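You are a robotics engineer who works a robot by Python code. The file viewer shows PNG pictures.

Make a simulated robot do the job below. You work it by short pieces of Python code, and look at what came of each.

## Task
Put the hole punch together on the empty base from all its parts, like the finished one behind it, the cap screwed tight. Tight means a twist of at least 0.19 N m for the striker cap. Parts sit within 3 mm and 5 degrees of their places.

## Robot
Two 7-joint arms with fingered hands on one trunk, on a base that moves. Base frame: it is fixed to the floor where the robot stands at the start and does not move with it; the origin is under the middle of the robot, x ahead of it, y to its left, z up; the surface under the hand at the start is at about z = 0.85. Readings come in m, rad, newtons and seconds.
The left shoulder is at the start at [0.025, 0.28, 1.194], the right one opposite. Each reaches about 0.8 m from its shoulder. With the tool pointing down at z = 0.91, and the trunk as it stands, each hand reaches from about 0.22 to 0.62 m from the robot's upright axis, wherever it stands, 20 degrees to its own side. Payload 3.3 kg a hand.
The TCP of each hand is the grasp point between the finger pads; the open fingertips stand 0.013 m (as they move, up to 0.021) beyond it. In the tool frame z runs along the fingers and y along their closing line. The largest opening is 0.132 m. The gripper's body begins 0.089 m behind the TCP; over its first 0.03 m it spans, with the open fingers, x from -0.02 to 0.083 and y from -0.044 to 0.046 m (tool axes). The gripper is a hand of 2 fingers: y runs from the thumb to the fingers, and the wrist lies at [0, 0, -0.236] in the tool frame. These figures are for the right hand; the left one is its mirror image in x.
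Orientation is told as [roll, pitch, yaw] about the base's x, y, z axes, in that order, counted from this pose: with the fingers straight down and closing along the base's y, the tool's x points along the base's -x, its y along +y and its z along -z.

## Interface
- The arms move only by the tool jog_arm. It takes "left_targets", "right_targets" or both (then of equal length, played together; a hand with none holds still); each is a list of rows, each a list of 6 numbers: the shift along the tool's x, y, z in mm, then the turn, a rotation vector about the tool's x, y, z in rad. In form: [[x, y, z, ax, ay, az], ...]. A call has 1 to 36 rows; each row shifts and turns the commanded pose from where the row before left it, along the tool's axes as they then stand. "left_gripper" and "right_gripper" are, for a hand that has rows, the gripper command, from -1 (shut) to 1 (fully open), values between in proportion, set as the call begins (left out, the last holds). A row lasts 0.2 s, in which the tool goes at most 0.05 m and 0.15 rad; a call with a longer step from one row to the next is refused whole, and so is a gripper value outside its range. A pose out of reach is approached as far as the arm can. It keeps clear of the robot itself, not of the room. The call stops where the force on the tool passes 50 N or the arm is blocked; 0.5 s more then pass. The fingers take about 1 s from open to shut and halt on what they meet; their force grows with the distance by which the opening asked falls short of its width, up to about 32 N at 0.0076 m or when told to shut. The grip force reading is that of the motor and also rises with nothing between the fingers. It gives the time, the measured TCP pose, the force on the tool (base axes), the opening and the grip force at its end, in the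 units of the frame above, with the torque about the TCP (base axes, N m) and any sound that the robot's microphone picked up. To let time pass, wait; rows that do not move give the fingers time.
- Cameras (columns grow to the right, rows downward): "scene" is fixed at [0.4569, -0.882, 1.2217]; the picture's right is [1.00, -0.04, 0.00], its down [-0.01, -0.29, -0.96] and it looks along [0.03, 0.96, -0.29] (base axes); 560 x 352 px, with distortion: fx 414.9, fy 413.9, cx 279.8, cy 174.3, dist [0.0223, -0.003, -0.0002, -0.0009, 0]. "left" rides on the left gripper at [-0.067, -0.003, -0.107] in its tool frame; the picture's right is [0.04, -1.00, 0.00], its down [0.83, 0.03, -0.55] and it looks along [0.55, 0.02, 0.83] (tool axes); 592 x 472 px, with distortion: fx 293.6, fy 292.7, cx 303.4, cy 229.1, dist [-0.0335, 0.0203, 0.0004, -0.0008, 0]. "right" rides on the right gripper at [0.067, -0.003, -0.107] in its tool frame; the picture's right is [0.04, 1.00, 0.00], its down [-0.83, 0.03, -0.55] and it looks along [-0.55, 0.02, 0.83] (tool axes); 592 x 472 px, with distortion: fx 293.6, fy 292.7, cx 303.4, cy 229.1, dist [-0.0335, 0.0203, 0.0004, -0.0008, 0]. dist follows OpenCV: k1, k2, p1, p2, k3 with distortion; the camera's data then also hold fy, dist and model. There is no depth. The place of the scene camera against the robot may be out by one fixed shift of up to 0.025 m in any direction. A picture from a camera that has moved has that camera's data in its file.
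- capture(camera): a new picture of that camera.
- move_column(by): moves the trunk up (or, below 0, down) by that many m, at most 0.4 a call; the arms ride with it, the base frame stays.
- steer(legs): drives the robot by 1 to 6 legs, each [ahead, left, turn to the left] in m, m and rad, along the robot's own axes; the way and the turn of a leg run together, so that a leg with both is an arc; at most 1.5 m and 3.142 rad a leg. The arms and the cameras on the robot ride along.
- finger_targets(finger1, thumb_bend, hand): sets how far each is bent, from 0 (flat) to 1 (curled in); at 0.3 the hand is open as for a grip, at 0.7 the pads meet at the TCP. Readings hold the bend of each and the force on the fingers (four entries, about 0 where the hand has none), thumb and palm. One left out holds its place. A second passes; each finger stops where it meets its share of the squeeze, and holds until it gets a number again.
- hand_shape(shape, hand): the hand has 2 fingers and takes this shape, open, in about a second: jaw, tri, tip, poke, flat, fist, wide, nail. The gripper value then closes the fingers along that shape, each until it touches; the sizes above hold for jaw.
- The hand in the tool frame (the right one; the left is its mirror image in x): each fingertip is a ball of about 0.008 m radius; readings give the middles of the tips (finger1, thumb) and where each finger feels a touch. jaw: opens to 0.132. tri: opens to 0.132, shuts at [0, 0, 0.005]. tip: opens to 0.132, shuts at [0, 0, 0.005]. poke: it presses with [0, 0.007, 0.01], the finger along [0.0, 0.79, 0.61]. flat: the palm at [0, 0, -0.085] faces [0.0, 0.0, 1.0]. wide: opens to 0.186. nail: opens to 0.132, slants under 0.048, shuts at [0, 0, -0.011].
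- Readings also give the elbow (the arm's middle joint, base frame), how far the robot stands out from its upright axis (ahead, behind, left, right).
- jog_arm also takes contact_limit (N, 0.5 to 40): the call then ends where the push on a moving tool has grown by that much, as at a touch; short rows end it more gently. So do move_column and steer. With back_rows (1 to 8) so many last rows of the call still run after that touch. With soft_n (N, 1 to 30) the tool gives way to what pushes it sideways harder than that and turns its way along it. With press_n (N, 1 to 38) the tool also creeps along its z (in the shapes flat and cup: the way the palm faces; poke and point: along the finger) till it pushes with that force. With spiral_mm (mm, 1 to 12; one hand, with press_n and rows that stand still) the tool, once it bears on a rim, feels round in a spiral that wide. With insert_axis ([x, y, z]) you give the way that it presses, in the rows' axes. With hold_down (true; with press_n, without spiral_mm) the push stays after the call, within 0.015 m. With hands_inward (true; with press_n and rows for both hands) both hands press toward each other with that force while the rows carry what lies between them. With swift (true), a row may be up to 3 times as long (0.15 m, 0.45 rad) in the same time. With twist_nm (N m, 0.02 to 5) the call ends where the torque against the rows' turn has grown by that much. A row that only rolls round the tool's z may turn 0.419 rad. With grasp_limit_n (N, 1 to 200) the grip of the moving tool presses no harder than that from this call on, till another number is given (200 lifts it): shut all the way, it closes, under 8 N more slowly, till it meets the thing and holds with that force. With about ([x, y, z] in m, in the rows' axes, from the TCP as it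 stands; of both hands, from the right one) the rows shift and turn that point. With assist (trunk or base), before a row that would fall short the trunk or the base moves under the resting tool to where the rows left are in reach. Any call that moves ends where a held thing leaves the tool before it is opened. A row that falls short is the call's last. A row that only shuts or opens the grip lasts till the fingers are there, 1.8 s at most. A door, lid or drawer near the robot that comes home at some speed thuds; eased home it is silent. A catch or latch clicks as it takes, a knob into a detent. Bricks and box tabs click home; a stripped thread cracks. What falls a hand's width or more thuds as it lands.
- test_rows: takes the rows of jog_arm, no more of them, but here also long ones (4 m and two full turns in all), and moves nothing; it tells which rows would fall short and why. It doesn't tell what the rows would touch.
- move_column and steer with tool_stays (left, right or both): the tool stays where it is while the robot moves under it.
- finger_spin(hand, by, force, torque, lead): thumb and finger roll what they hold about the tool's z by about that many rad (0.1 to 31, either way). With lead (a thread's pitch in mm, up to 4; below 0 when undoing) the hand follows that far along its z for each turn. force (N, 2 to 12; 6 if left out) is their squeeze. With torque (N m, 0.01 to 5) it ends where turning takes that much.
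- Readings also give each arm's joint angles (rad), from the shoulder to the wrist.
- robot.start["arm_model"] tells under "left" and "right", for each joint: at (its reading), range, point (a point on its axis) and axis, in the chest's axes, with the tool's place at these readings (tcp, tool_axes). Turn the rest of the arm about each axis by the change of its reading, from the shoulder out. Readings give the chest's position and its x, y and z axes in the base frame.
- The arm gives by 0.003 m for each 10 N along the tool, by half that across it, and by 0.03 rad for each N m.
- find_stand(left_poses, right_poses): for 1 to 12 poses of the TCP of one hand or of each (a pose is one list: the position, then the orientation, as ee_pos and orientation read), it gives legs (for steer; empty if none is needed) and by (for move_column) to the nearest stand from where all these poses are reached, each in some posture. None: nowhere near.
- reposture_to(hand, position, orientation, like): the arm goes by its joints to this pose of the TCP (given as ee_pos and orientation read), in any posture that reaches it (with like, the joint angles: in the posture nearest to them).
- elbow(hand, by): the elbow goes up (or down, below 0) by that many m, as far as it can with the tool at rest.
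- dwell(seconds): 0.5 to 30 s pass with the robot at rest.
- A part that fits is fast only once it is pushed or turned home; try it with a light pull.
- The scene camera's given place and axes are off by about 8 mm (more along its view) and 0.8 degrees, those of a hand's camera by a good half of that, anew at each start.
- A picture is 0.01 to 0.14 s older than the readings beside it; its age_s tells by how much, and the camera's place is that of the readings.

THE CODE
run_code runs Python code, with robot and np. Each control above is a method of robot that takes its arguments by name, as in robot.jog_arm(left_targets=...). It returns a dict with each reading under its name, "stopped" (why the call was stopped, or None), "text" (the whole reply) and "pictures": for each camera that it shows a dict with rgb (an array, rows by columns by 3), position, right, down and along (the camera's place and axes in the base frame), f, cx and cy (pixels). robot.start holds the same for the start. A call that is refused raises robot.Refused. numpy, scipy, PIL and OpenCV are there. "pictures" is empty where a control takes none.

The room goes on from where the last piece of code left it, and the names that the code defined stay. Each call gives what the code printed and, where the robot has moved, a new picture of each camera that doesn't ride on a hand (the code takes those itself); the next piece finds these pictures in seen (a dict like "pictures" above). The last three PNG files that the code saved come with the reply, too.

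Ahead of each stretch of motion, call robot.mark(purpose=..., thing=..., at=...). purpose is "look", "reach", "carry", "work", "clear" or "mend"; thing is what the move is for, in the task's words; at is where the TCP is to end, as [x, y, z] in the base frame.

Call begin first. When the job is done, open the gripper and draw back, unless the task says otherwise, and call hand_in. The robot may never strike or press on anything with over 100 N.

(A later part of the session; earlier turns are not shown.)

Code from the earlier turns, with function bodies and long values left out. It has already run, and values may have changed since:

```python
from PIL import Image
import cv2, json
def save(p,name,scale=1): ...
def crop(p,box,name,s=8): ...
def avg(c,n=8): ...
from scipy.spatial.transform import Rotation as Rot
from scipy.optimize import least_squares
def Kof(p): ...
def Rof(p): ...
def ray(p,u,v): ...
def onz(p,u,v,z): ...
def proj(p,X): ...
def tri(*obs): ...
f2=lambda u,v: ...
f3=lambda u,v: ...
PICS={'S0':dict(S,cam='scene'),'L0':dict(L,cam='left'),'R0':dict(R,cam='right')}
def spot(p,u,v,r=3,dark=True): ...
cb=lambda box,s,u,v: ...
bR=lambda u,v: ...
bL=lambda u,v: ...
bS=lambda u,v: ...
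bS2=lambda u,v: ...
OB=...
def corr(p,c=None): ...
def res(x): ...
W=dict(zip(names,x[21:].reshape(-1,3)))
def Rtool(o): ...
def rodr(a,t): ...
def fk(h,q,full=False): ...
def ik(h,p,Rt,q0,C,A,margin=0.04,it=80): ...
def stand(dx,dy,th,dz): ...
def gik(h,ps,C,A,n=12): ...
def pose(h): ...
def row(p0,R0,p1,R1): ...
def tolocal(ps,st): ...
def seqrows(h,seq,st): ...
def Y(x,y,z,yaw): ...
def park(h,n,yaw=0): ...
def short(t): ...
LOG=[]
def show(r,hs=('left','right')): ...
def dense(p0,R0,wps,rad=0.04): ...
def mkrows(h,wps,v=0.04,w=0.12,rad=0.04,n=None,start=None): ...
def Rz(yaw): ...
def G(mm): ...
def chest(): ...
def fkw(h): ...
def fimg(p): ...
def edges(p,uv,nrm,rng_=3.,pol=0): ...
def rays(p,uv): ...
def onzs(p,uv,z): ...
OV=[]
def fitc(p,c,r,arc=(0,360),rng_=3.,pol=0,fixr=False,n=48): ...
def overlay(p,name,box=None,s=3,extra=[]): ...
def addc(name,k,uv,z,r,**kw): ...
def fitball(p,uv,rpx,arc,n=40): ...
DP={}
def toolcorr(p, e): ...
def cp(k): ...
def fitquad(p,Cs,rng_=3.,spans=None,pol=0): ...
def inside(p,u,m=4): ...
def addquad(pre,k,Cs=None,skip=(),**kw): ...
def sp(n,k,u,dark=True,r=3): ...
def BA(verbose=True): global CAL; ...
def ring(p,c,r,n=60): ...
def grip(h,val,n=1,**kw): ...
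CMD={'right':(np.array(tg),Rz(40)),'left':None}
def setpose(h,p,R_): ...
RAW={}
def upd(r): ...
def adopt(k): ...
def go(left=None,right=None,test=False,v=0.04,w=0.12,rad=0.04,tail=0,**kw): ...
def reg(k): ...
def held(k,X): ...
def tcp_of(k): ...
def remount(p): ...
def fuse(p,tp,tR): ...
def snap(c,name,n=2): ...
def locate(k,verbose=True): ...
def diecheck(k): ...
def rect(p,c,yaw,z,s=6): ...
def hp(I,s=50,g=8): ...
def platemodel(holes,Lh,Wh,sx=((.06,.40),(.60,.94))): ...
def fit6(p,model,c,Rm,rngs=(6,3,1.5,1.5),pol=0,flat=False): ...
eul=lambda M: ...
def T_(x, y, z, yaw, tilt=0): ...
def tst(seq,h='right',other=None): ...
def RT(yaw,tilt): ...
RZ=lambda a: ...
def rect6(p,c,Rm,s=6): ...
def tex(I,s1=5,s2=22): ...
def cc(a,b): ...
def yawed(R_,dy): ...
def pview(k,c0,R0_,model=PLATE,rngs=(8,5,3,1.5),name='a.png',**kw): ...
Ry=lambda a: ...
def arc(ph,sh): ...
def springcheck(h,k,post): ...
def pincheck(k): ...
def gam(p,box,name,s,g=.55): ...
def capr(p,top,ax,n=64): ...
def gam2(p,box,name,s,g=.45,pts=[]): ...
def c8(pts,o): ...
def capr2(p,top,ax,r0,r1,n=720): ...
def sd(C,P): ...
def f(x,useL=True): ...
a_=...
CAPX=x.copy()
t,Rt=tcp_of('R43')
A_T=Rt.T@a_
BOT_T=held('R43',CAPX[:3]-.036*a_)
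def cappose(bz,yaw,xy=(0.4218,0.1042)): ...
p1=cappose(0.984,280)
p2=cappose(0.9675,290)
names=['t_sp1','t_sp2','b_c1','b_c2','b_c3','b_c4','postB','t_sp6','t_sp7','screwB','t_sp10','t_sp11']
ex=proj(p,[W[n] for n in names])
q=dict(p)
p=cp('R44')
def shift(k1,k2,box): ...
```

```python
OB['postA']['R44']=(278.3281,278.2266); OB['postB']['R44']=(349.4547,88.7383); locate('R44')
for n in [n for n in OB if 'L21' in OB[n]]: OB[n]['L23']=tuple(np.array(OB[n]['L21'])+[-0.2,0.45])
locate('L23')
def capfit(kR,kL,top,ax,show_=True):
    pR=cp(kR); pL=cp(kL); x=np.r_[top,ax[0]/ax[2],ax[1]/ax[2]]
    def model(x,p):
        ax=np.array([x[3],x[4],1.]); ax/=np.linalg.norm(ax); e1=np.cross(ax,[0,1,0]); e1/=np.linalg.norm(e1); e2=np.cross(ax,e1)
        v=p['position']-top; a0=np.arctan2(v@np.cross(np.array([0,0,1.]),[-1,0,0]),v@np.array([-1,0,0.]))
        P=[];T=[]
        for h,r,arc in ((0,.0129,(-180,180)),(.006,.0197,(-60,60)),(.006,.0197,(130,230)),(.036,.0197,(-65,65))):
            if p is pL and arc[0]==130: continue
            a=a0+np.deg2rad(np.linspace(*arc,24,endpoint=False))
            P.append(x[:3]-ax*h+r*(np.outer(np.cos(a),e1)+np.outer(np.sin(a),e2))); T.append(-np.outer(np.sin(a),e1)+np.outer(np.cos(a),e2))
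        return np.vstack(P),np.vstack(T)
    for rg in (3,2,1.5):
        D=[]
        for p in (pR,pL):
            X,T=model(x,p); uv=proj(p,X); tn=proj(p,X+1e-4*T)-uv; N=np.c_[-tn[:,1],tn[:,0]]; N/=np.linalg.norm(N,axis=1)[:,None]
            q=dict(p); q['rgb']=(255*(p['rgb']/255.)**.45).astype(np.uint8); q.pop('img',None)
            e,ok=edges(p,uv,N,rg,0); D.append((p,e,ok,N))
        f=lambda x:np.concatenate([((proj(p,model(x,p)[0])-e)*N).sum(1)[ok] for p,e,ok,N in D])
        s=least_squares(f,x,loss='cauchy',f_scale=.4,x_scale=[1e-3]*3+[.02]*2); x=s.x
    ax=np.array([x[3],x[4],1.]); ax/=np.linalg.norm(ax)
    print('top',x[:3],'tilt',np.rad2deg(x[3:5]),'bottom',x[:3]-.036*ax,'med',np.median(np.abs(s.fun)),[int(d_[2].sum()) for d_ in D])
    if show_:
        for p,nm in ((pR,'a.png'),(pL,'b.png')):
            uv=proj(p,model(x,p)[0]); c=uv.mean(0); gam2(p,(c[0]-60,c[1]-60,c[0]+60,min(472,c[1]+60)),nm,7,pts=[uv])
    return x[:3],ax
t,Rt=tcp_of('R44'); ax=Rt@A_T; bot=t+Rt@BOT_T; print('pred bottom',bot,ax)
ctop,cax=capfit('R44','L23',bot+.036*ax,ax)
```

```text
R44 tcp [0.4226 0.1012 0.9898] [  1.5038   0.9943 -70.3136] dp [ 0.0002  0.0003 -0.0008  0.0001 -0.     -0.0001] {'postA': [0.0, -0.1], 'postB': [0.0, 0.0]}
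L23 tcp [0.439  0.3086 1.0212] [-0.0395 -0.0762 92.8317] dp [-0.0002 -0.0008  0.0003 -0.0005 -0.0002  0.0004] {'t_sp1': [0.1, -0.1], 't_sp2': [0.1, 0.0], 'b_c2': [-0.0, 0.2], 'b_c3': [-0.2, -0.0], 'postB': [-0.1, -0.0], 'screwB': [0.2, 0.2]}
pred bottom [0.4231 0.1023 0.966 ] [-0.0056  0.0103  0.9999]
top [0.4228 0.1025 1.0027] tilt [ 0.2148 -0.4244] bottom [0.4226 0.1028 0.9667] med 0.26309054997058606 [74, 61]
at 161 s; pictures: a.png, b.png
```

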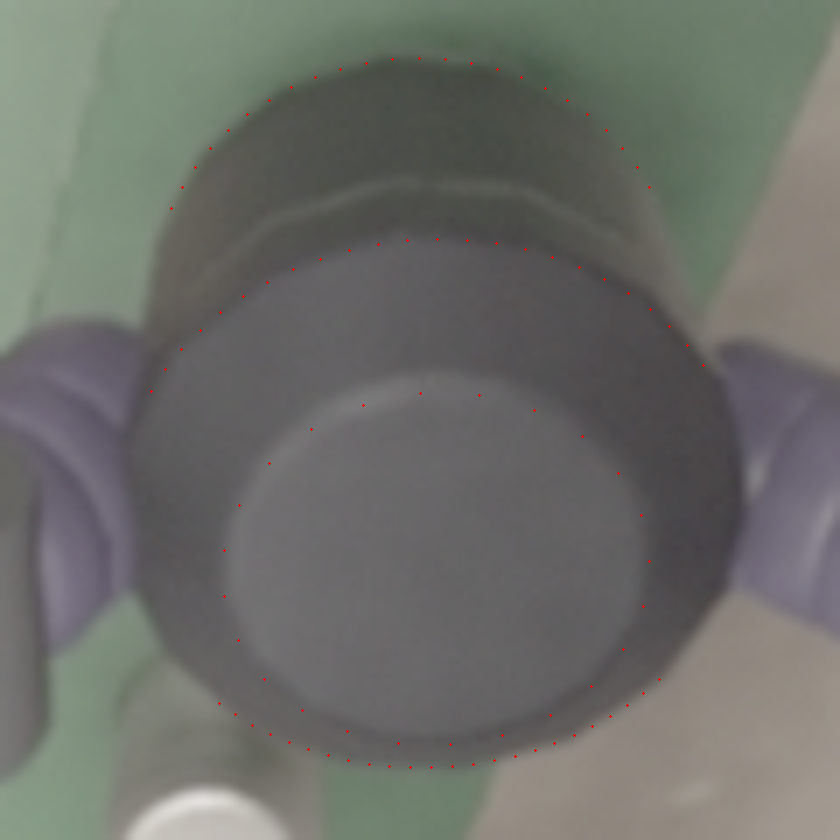

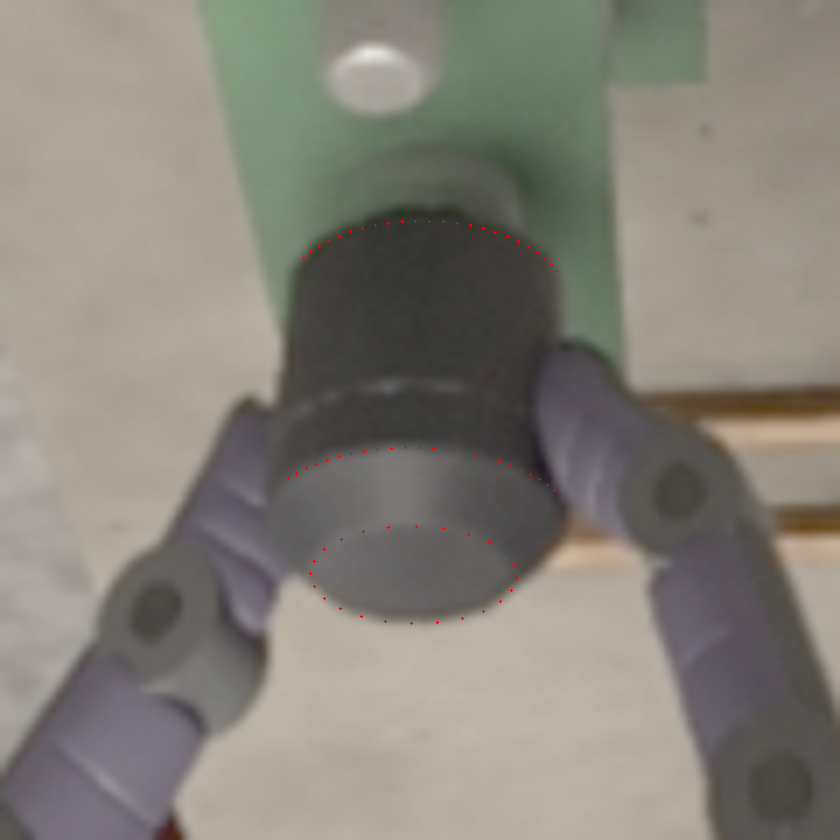

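```python
adopt('R44'); t,Rt=tcp_of('R44')
dxy=np.array([-0.0011,0.0018,0])
r=go(right=[(t+dxy+[0,0,-0.0025],Rt),(t+dxy+[0,0,-0.0165],Rt)],v=0.002,rad=0.001,contact_limit=4,soft_n=2)
print(RAW['right_ee_pos'],RAW['right_fingertips'],RAW['right_finger forces'])
snap('right','R45',3); snap('left','L24',3)
DP['R45']=np.zeros(6); p=cp('R45')
for n,r0 in (('postA',.0073),('postB',.0057)):
    c,rr,e,u=fitc(p,W[n],r0,pol=0,rng_=4); print(n,c,rr,e,u); OB[n]['R45']=tuple(u)
OV.clear(); locate('R45')
def relocL(k,ref='L23'):
    s_=shift(ref,k,(250,215,330,300))
    for n in [n for n in OB if ref in OB[n]]: OB[n][k]=tuple(np.array(OB[n][ref])+s_)
    print('left shift',s_); locate(k,False)
relocL('L24')
t,Rt=tcp_of('R45'); ax=Rt@A_T; bot=t+Rt@BOT_T; print('pred bottom',bot,ax)
ctop,cax=capfit('R45','L24',bot+.036*ax,ax)
```

```text
t=163.1 stopped=stopped in row 7 (right hand): the force on the tool changed by as much as was asked; the commanded pose now lies on the row's line, as far along as the tool got
 right p=[0.422, 0.1032, 0.9834] o=[1.55, 1.03, -69.79] F=[-0.2, -1.0, -1.0] M=[0.07, -0.09, -0.02] open=0.0304 ff=20.3
 right_touch: [[-0.0006, 0.0198, 0.004], [0.0001, -0.0195, 0.0032]]
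 right joints allow a turn about the tool's z of: [5.934, -0.175]
 stopped in row 7 (right hand): the force on the tool changed by as much as was asked; the commanded pose now lies on the row's line, as far along as the tool got
[0.422, 0.1032, 0.9834] [[0.0003, 0.0222, 0.0051], [-0.0001, -0.0208, 0.0047]] [17.4, 0.0, 0.1, 0.1, 18.2, 0.1]
postA [0.4258 0.0488 0.9712] 0.007293113694838237 0.12489108699135953 [277.3851 288.7957]
postB [0.4191 0.1592 0.9712] 0.005741739715492423 0.1335512290862464 [353.3421  96.5803]
R45 tcp [0.4218 0.1029 0.9826] [  1.5291   1.035  -69.8282] dp [-0.0005  0.     -0.0007  0.0001  0.      0.    ] {'postA': [0.0, -0.1], 'postB': [-0.0, 0.0]}
left shift [-0.0324  0.0908]
pred bottom [0.4223 0.1041 0.9588] [-0.0059  0.0094  0.9999]
top [0.4222 0.1042 0.9959] tilt [ 0.6591 -1.0906] bottom [0.4218 0.1049 0.9599] med 0.24976137163321668 [75, 52]
at 163 s; pictures: scene, a.png, b.png
```

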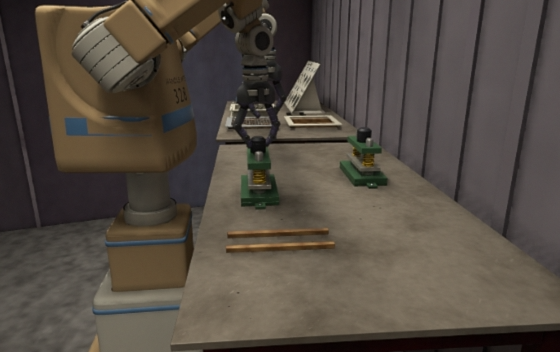

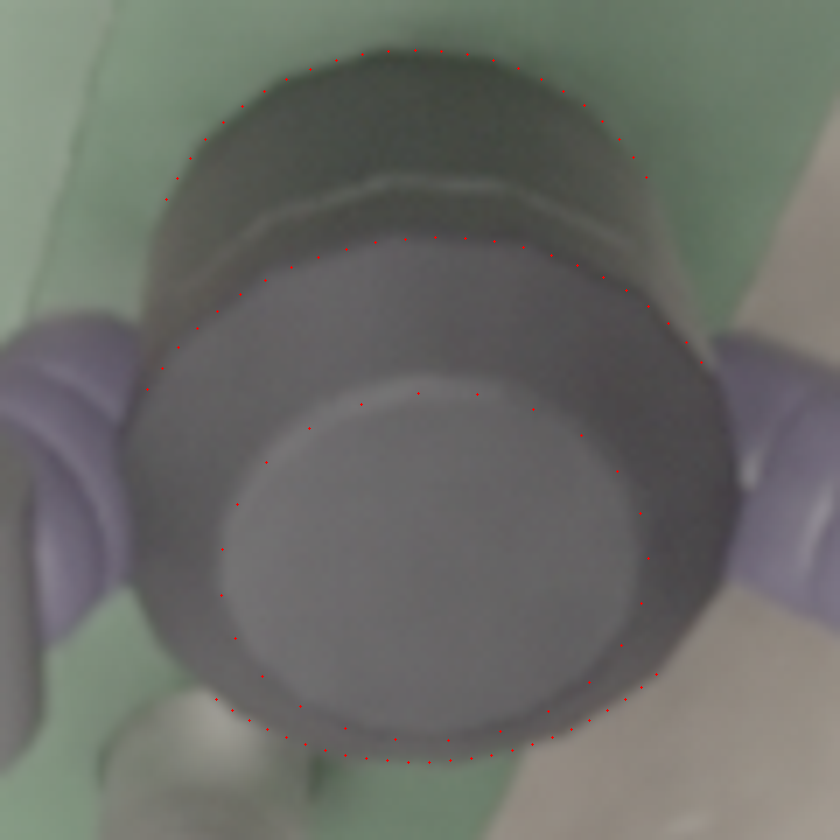

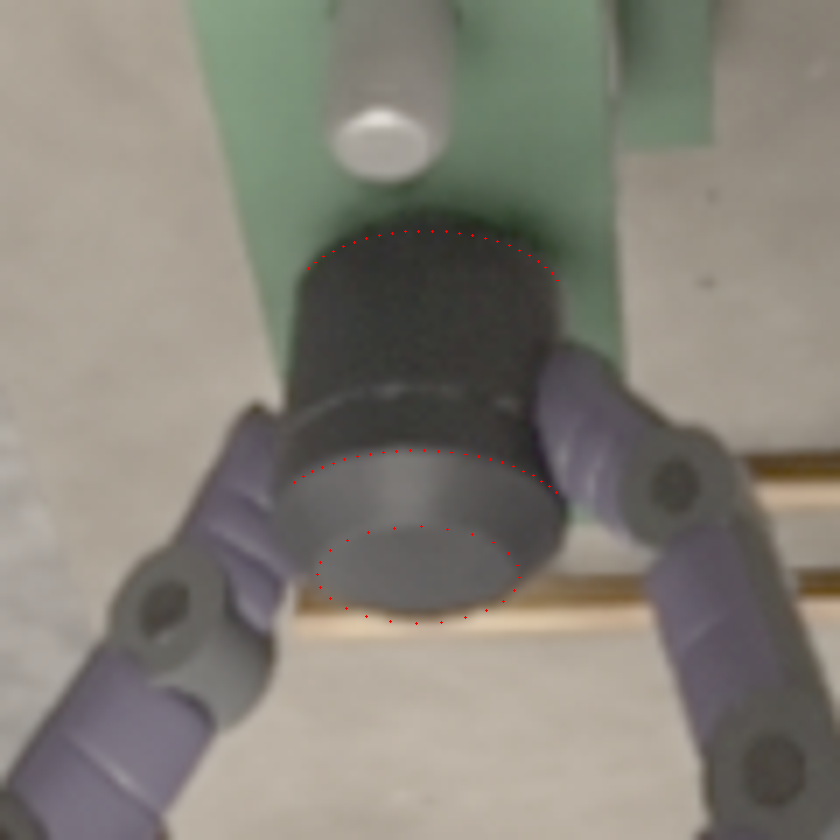

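```python
t,Rt=tcp_of('R45')
AX=Rt.T@np.array([0,0,-1.]); AB=Rt.T@(np.array([0.4219,0.1043,t[2]])-t); print(AX,AB)
def trows(steps): return [[0.,0.,0.]+[float(z) for z in AX*s] for s in steps]
steps=[0.05,0.10]+[0.14]*19+[0.10,0.05]
print(sum(steps),short(robot.test_rows(right_targets=trows(steps))['text']))
robot.mark(purpose='work',thing='striker cap',at=[0.422,0.104,0.978])
r=robot.jog_arm(right_targets=trows(steps),about=[float(z) for z in AB],press_n=3,twist_nm=0.15)
CMD['right']=None; upd(r); LOG.append(r); show(r,('right',)); print(RAW['right_fingertips'],RAW['right_finger forces'])
snap('right','R46',3); snap('left','L25',3); relocL('L25')
DP['R46']=np.zeros(6); OV.clear(); gam2(cp('R46'),None,'a.png',2,g=.6); gam2(cp('L25'),(225,310,345,430),'b.png',7)
```

```text
[-0.0181 -0.0267  0.9995] [0.0012 0.0006 0.    ]
2.9600000000000004 every row is in reach
t=168.1 stopped=None
 right p=[0.4225, 0.1065, 0.983] o=[1.83, 1.09, 120.38] F=[0.5, -1.4, 0.8] M=[-0.01, 0.01, 0.04] open=0.0304 ff=19.9
 right_touch: [[0.0007, 0.0195, 0.0044], [-0.0006, -0.0191, 0.0033]]
 right joints allow a turn about the tool's z of: [2.967, -2.967]
[[0.0003, 0.0222, 0.0051], [-0.0004, -0.0207, 0.0027]] [18.1, 0.1, 0.0, 0.1, 17.9, 0.0]
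left shift [-0.1136 -0.088 ]
at 168 s; pictures: scene, a.png, b.png
```

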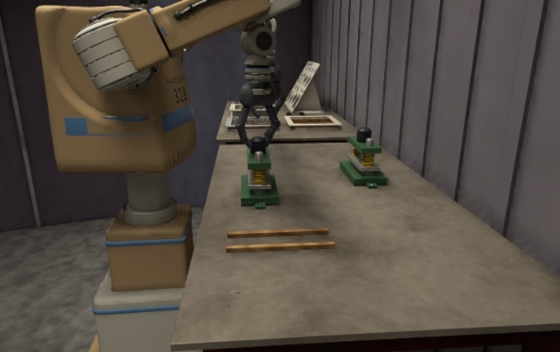

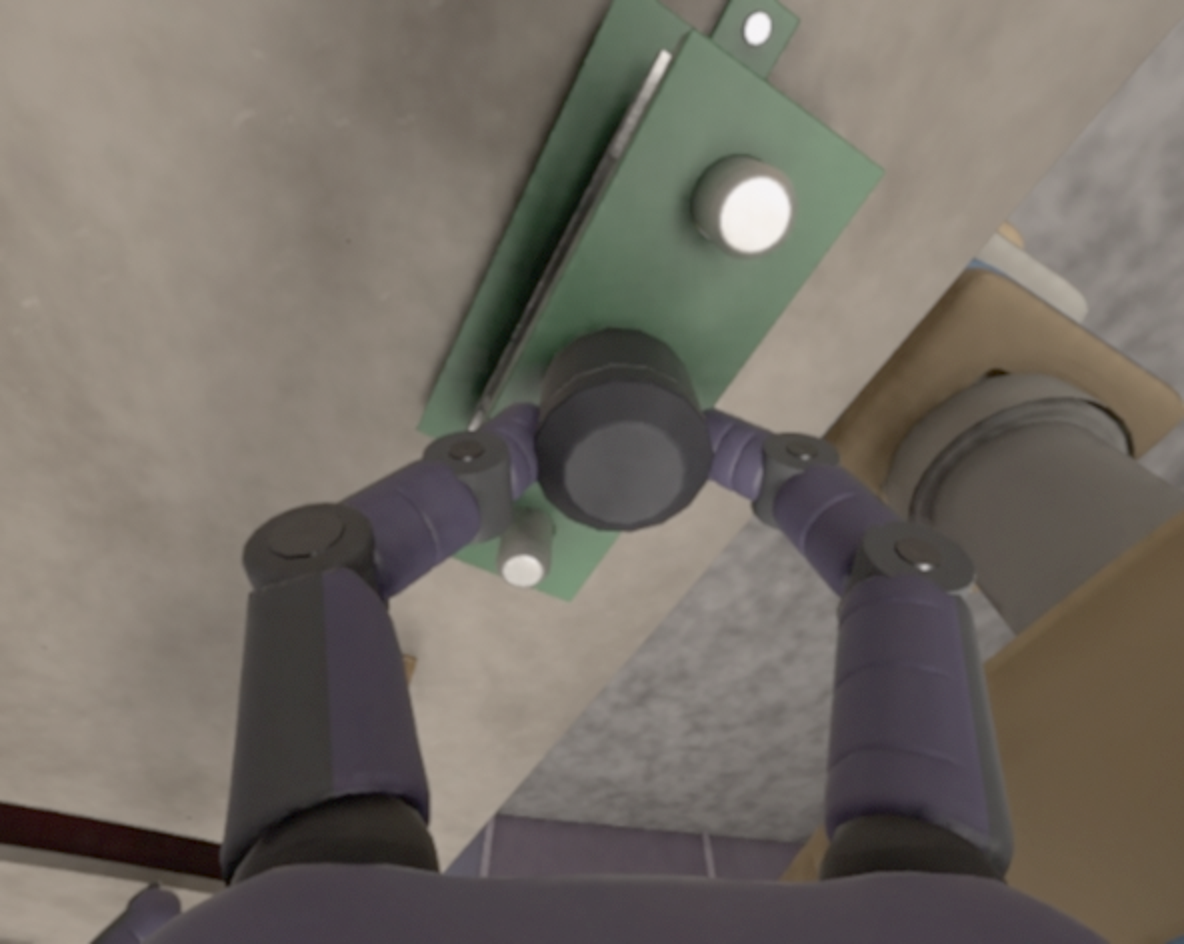

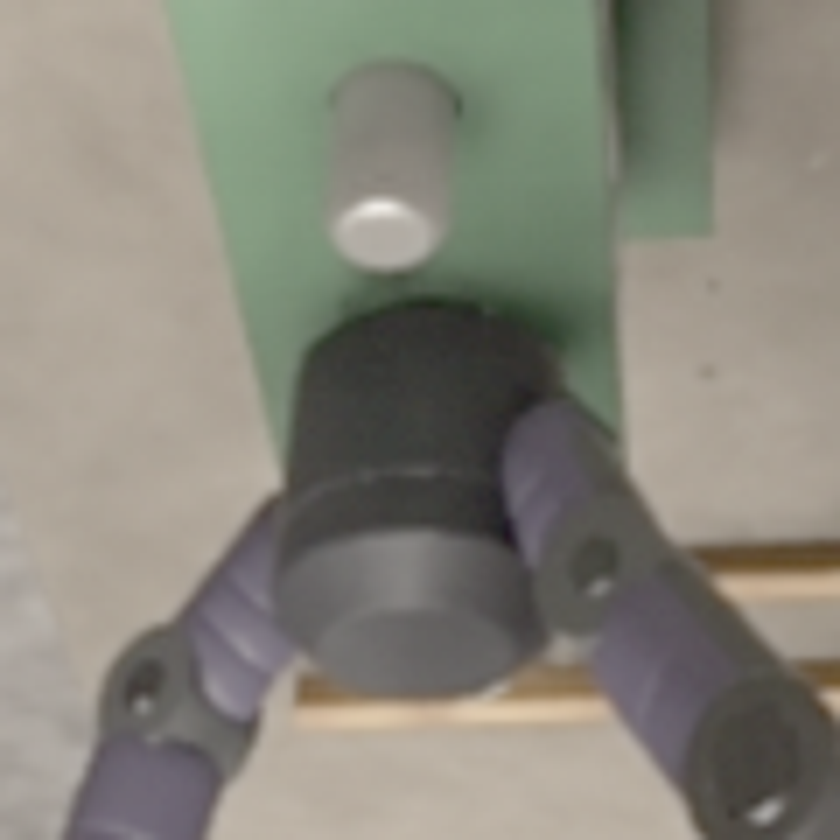

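```python
p=cp('R46')
for n,r0 in (('postA',.0073),('postB',.0057)):
    c,rr,e,u=fitc(p,W[n],r0,pol=0,rng_=4); print(n,c,rr,e,u); OB[n]['R46']=tuple(u)
sp('screwA','R46',(757,28),dark=False,r=6)
OV.clear(); locate('R46')
t,Rt=tcp_of('R46'); ax=Rt@A_T; bot=t+Rt@BOT_T; print('pred bottom',bot,ax)
ctop,cax=capfit('R46','L25',bot+.036*ax,ax,show_=False)
print('cap top shift in left cam',shift('L24','L25',(268,380,300,415)),'bar end',shift('L24','L25',(245,290,315,315)))
print(LOG[-1]['text'][-1500:])
ims=[(255*(PICS[k]['rgb'][300:420,240:330]/255.)**.45).astype(np.uint8) for k in ('L24','L25')]
Image.fromarray(np.hstack(ims)).resize((180*7,120*7),Image.BICUBIC).save('a.png')
snap('scene','S12',6); gam2(PICS['S12'],(225,115,395,215),'b.png',8,g=.6)
```

```text
postA [0.4242 0.0493 0.9712] 0.00716742607451943 0.11918841331175384 [377.1185 107.6047]
postB [0.4188 0.1599 0.9712] 0.005733986897667614 0.1604520181613988 [260.9616 285.1403]
R46 tcp [0.4224 0.1063 0.9819] [  1.769    1.2217 120.5137] dp [ 0.0007  0.0002 -0.0003 -0.0001 -0.0013  0.0013] {'screwA': [-0.5, -0.3], 'postA': [0.0, 0.1], 'postB': [2.2, 0.0]}
pred bottom [0.4221 0.105  0.9582] [ 0.0094 -0.0032  1.    ]
top [0.4225 0.1049 0.9957] tilt [-0.8818  1.3146] bottom [0.423  0.1041 0.9597] med 0.2724259084289695 [78, 43]
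cap top shift in left cam [-0.7302 -0.5951] bar end [ 0.0105 -0.3022]
t: 168.1
left_ee_pos: [0.4388, 0.3096, 1.0205]
left_orientation: [0.0, -0.002, 1.619]
left_contact_force: [0.4, -0.4, -0.2]
left_moment: [-0.01, 0.0, 0.01]
left_opening: 0.03
left_finger_force: 0.0
left_shape: jaw
left_bend: [0.61, 0.61]
left_finger forces: [0.0, 0.0, 0.0, 0.0, 0.0, 0.1]
left_fingertips: [[-0.0001, 0.0226, 0.0052], [0.0001, -0.0227, 0.0052]]
left_joint angles: [2.33, 0.496, -1.92, 2.197, -1.21, 0.525, 0.07]
left_elbow: [0.3434, 0.4946, 1.3684]
right_ee_pos: [0.4225, 0.1065, 0.983]
right_orientation: [0.032, 0.019, 2.101]
right_contact_force: [0.5, -1.4, 0.8]
right_moment: [-0.01, 0.01, 0.04]
right_opening: 0.0304
right_finger_force: 19.9
right_shape: jaw
right_bend: [0.62, 0.61]
right_finger forces: [18.1, 0.1, 0.0, 0.1, 17.9, 0.0]
right_fingertips: [[0.0003, 0.0222, 0.0051], [-0.0004, -0.0207, 0.0027]]
right_touch: [[0.0007, 0.0195, 0.0044], [-0.0006, -0.0191, 0.0033]]
right_joint angles: [2.0, -0.197, -1.588, 1.709, -1.44, 0.403, -0.087]
right_elbow: [0.4492, -0.0929, 1.3058]
right joints allow a turn about the tool's z of: [2.967, -2.967]
trunk travel left (down, up): [-0.476, 0.285]
robot x, y, heading: [0.1498, 0.0759, 0.092]
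stands out: [0.374, 0.299, 0.462, 0.34]
chest position: [0.1593, 0.0794, 1.1937]
chest axes: [[0.9953, 0.092, -0.0291], [-0.0921, 0.9958, -0.0011], [0.0289, 0.0038, 0.9996]]
at 168 s; pictures: a.png, b.png
```

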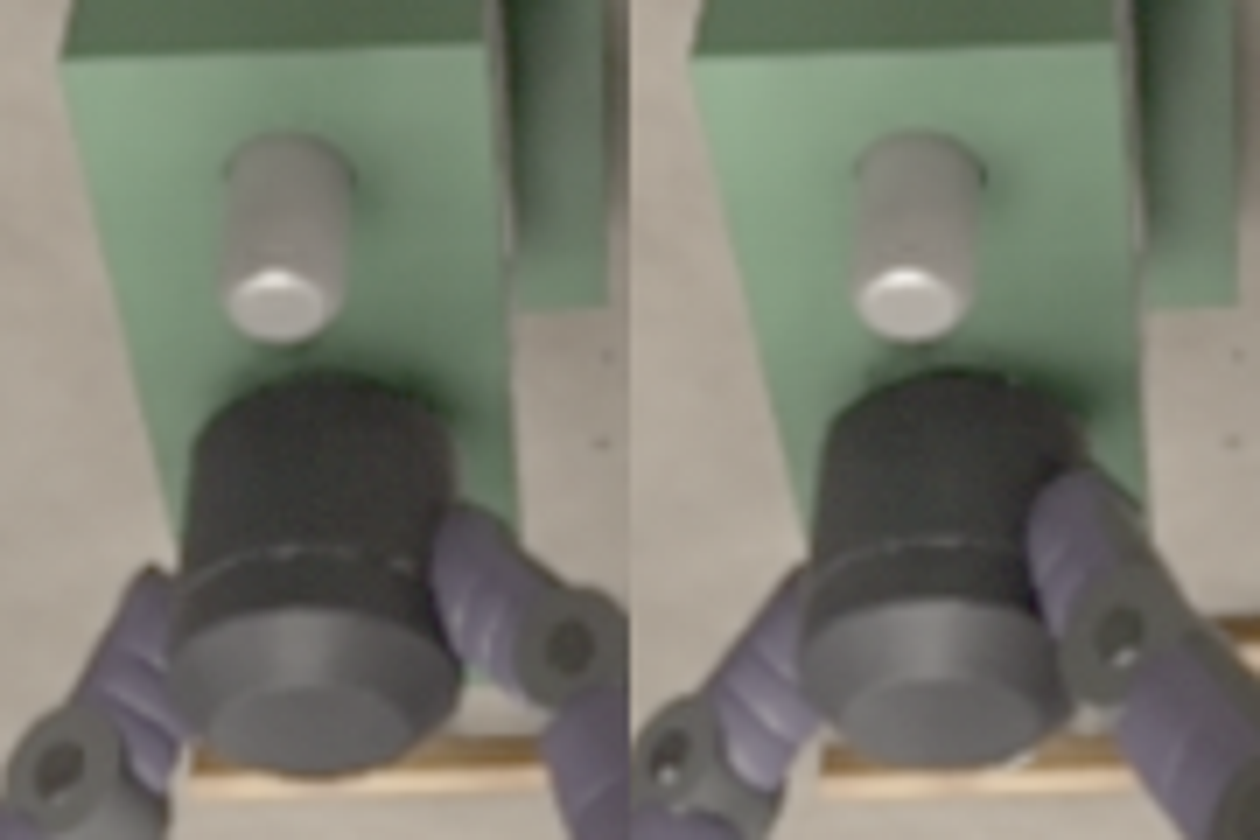

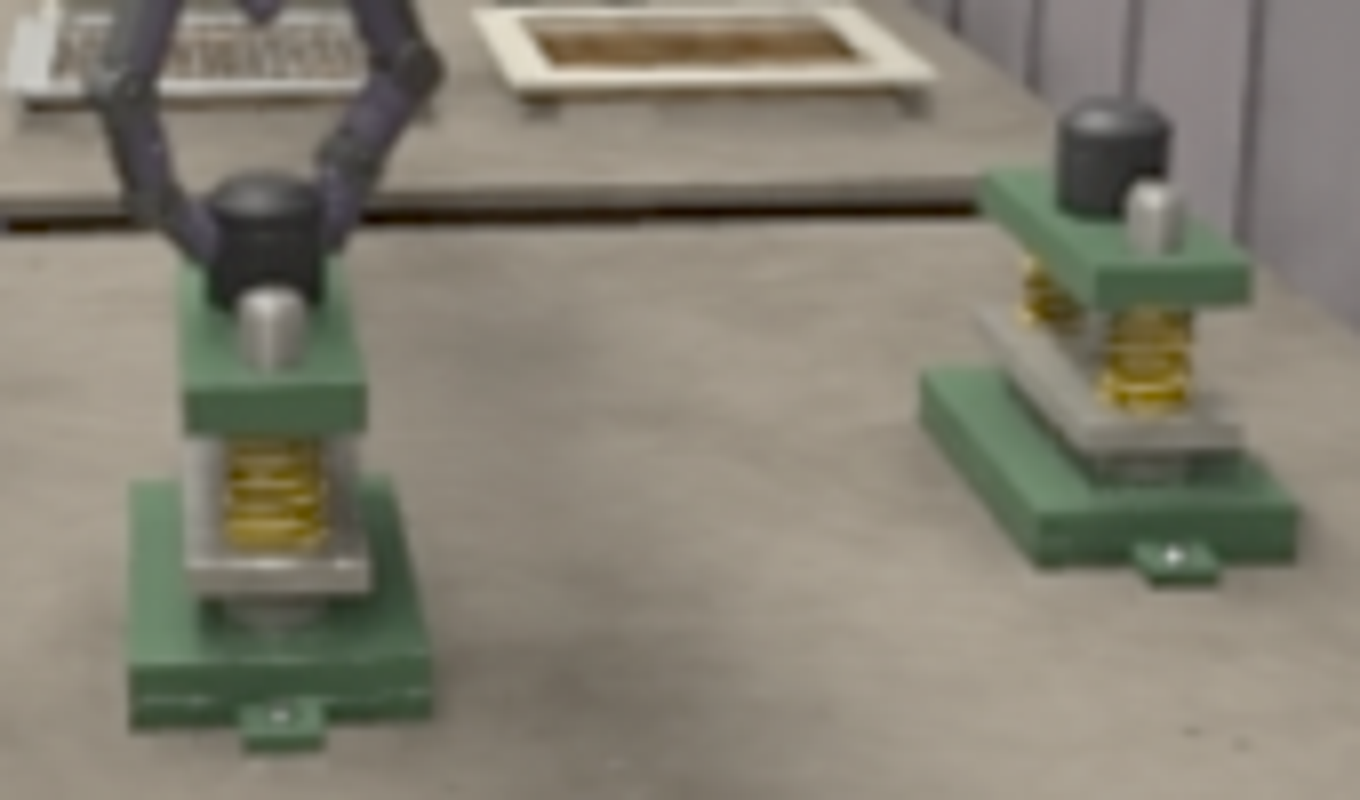

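```python
Xf=np.array([0.71,0.24,0.985]); L_=[]
for k,p in PICS.items():
    if p['cam']=='scene': continue
    q=cp(k); c=(Xf-q['position'])@Rof(q)
    if c[2]>0.03 and abs(c[0]/c[2])<1.05 and abs(c[1]/c[2])<.85:
        u=proj(q,Xf)[0]; print(k,u.round(),q['position'].round(3),round(float(np.linalg.norm(c)),3),k in DP); L_.append((k,u))
tiles=[]
for k,u in L_[:24]:
    im=Image.fromarray((255*(PICS[k]['rgb']/255.)**.6).astype(np.uint8)).crop((int(u[0]-70),int(u[1]-70),int(u[0]+70),int(u[1]+70))).resize((280,280),Image.BICUBIC)
    a=np.array(im); cv2.putText(a,k,(4,20),0,.7,(255,255,0),2); tiles.append(a)
while len(tiles)%5: tiles.append(np.zeros((280,280,3),np.uint8))
Image.fromarray(np.vstack([np.hstack(tiles[i:i+5]) for i in range(0,len(tiles),5)])).save('a.png')
```

```text
R0 [566. 362.] [ 0.283 -0.208  1.266] 0.68 True
R1 [544. 385.] [ 0.213 -0.205  1.266] 0.724 True
R2 [503. 333.] [ 0.382 -0.106  1.266] 0.554 True
R11 [170. 463.] [0.587 0.034 0.989] 0.24 True
R14 [ 21. 474.] [ 0.522 -0.048  0.98 ] 0.344 True
at 168 s; pictures: a.png
```

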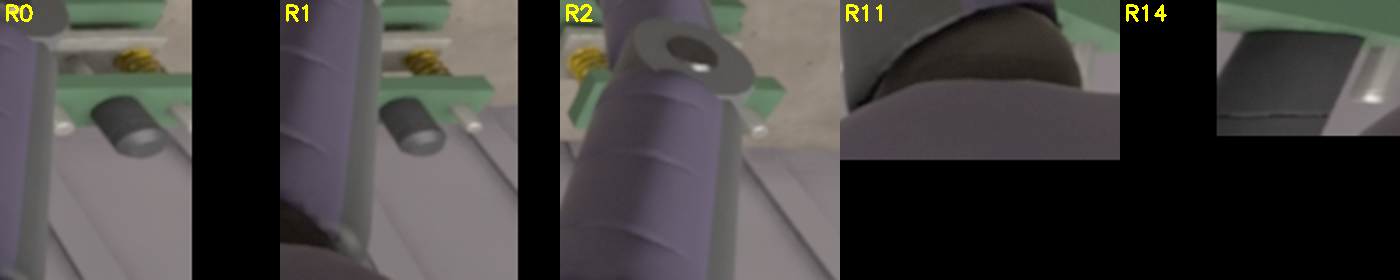

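```python
OV.clear(); gam2(cp('R14'),(0,330,200,472),'a.png',6,g=.5)
gam2(cp('R11'),(60,300,330,472),'b.png',5,g=.5)
gam2(cp('R0'),(500,280,592,385),'c.png',9,g=.5)
```

```text
at 168 s; pictures: a.png, b.png, c.png
```

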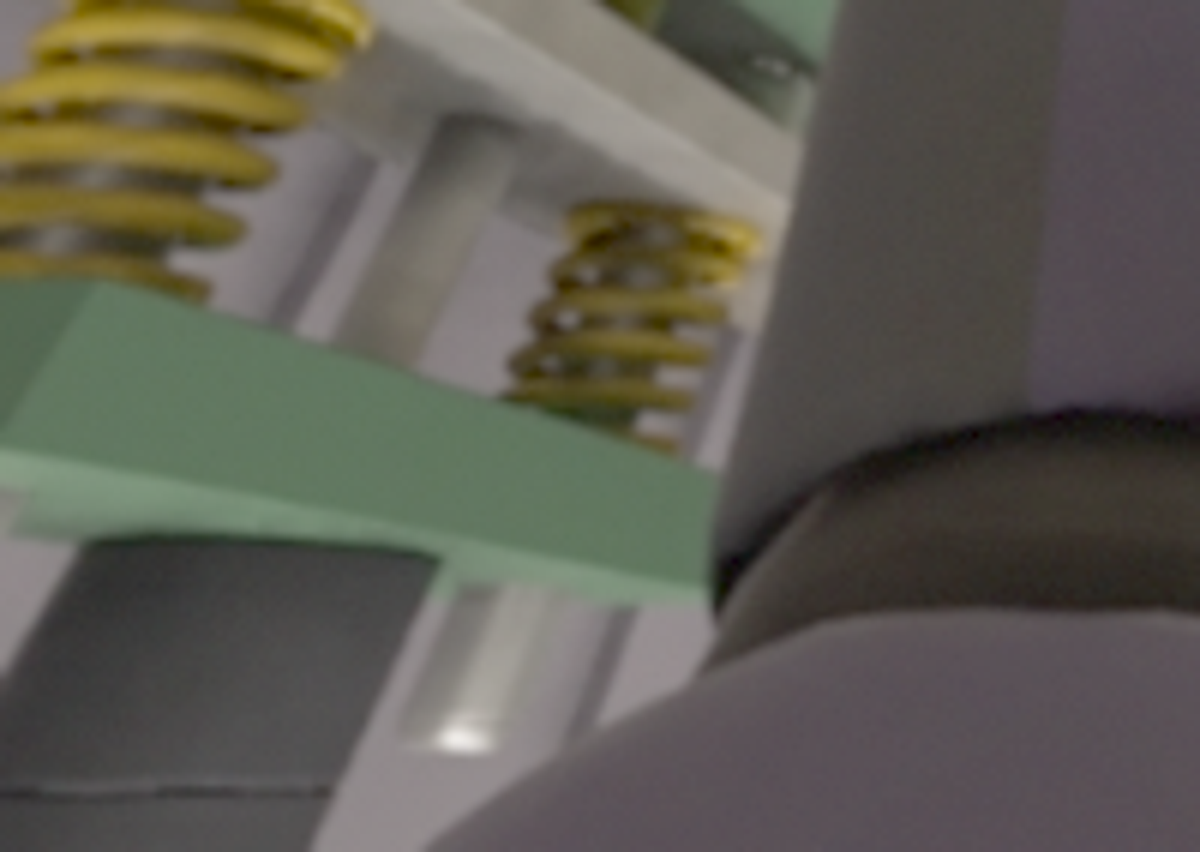

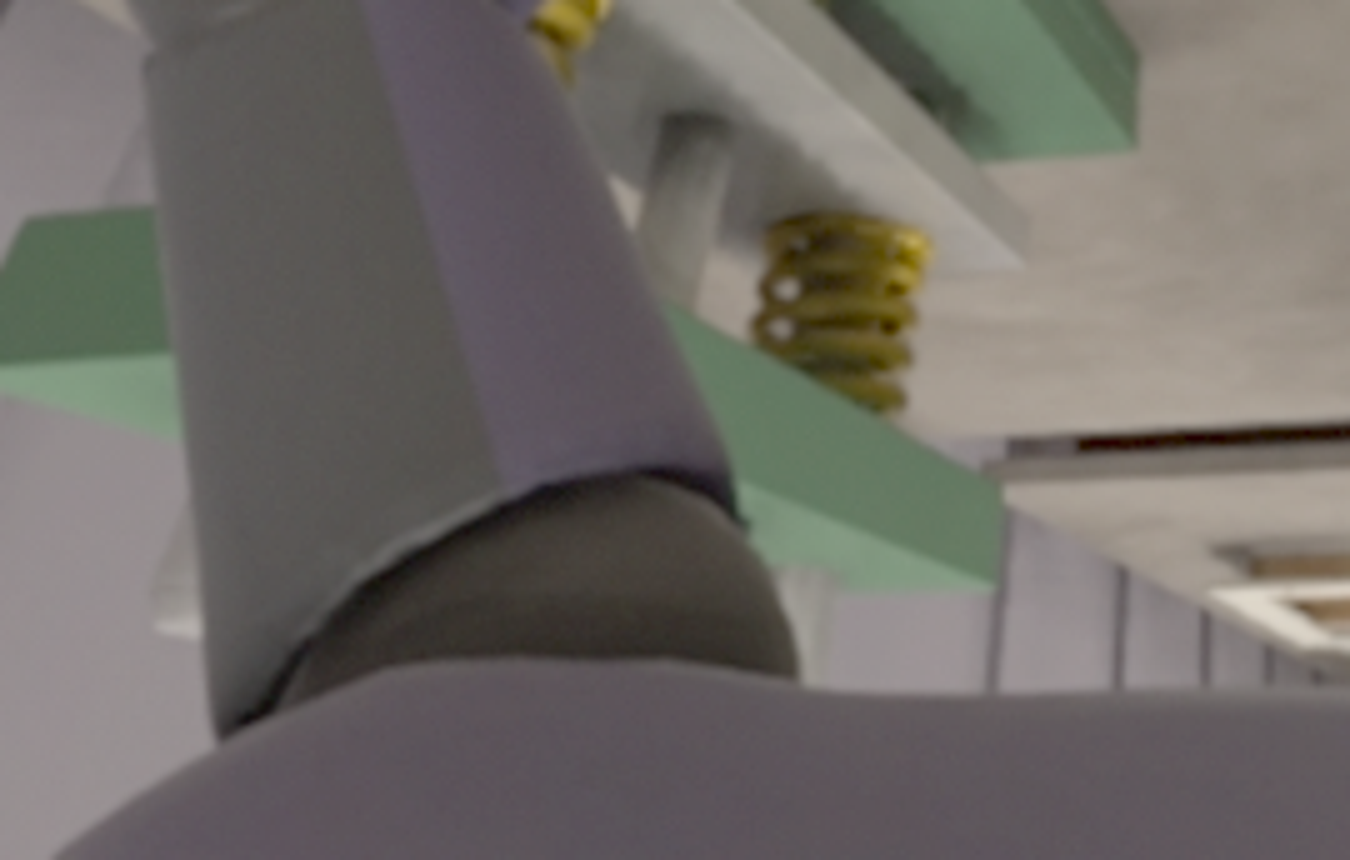

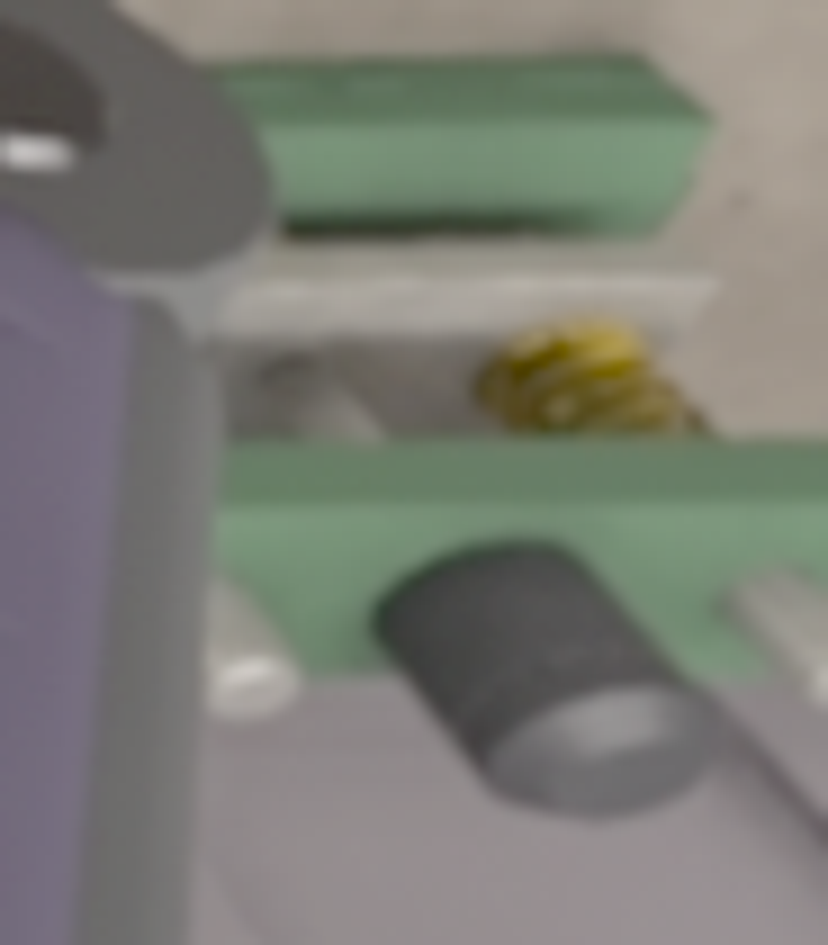

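```python
c_=lambda u,v,s,o:((np.array([u,v])+.5)/s-.5+np.array(o))
pS=cp('S12') if 'S12' in PICS else None
X,e=tri((cp('R0'),*c_(605,775,9,(500,280))),(pS,*c_(1113,109,8,(225,115)))); print('finished cap top',X,e)
p=cp('R14')
# side silhouettes of the cap in R14
A=[ray(p,*c_(u,v,6,(0,330))) for u,v in ((80,545),(5,680),(440,560),(315,845))]
for o,dd in A:
    n=np.array([-dd[1],dd[0]]); n/=np.linalg.norm(n); print('offset of silhouette from axis',(X[:2]-o[:2])@n)
def oncyl(p,u,c,r):
    o,dd=ray(p,*u); a=dd[:2]@dd[:2]; b=2*dd[:2]@(o[:2]-c[:2]); cc=(o[:2]-c[:2])@(o[:2]-c[:2])-r*r
    s=(-b-np.sqrt(max(b*b-4*a*cc,0)))/2/a; return o+s*dd
for nm,u in (('rim',(270,540)),('rim',(170,536)),('rim',(370,547)),('seam',(150,787)),('seam',(250,790))): print(nm,oncyl(p,c_(*u,6,(0,330)),X,.0198))
print('my cap top seen by the scene camera',tri((cp('L25'),*c_(415,652,7,(225,310))),(pS,*c_(266,187,8,(225,115)))))
```

```text
finished cap top [0.7124 0.2385 0.9892] [0.0006, 0.0006]
offset of silhouette from axis 0.01890635011589138
offset of silhouette from axis 0.01842486192280661
offset of silhouette from axis -0.019151426726015424
offset of silhouette from axis -0.01981390833591149
rim [0.7017 0.2219 0.9546]
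rim [0.7115 0.2188 0.9545]
rim [0.6945 0.23   0.9544]
seam [0.7009 0.2224 0.9778]
seam [0.6946 0.2299 0.9781]
my cap top seen by the scene camera (array([0.4223, 0.1021, 0.9931]), [0.0006, 0.0006])
at 168 s; pictures: none, as the robot has not moved
```

```python
t,Rt=tcp_of('R46')
AX=Rt.T@np.array([0,0,-1.]); AB=Rt.T@(np.array([0.4219,0.1043,t[2]])-t); print(AX,AB)
steps=[0.05,0.10]+[0.13]*19+[0.10,0.08,0.05]
print(sum(steps),short(robot.test_rows(right_targets=trows(steps))['text']))
r=robot.jog_arm(right_targets=trows(steps),about=[float(z) for z in AB],press_n=4,twist_nm=0.15)
CMD['right']=None; upd(r); LOG.append(r); show(r,('right',)); print(RAW['right_fingertips'],RAW['right_finger forces'])
snap('right','R47',3); snap('left','L26',3); relocL('L26')
DP['R47']=np.zeros(6); OV.clear(); gam2(cp('R47'),None,'a.png',2,g=.6)
ims=[(255*(PICS[k]['rgb'][300:420,240:330]/255.)**.45).astype(np.uint8) for k in ('L25','L26')]
Image.fromarray(np.hstack(ims)).resize((180*7,120*7),Image.BICUBIC).save('b.png')
```

```text
[-0.0213 -0.0309  0.9993] [0.0015 0.0015 0.0001]
2.85 every row is in reach
t=173.2 stopped=None
 right p=[0.4224, 0.1028, 0.9804] o=[2.12, 1.09, -42.51] F=[1.6, 3.4, 2.9] M=[0.03, -0.05, 0.03] open=0.0307 ff=19.9
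 right_touch: [[0.0002, 0.0206, 0.0048], [-0.0007, -0.0171, 0.0033]]
 right joints allow a turn about the tool's z of: [0.175, -6.109]
[[0.0007, 0.0228, 0.0049], [-0.0004, -0.0207, 0.0027]] [20.1, 0.0, 0.0, 0.0, 16.5, 0.0]
left shift [-0.1241 -0.005 ]
at 173 s; pictures: scene, a.png, b.png
```

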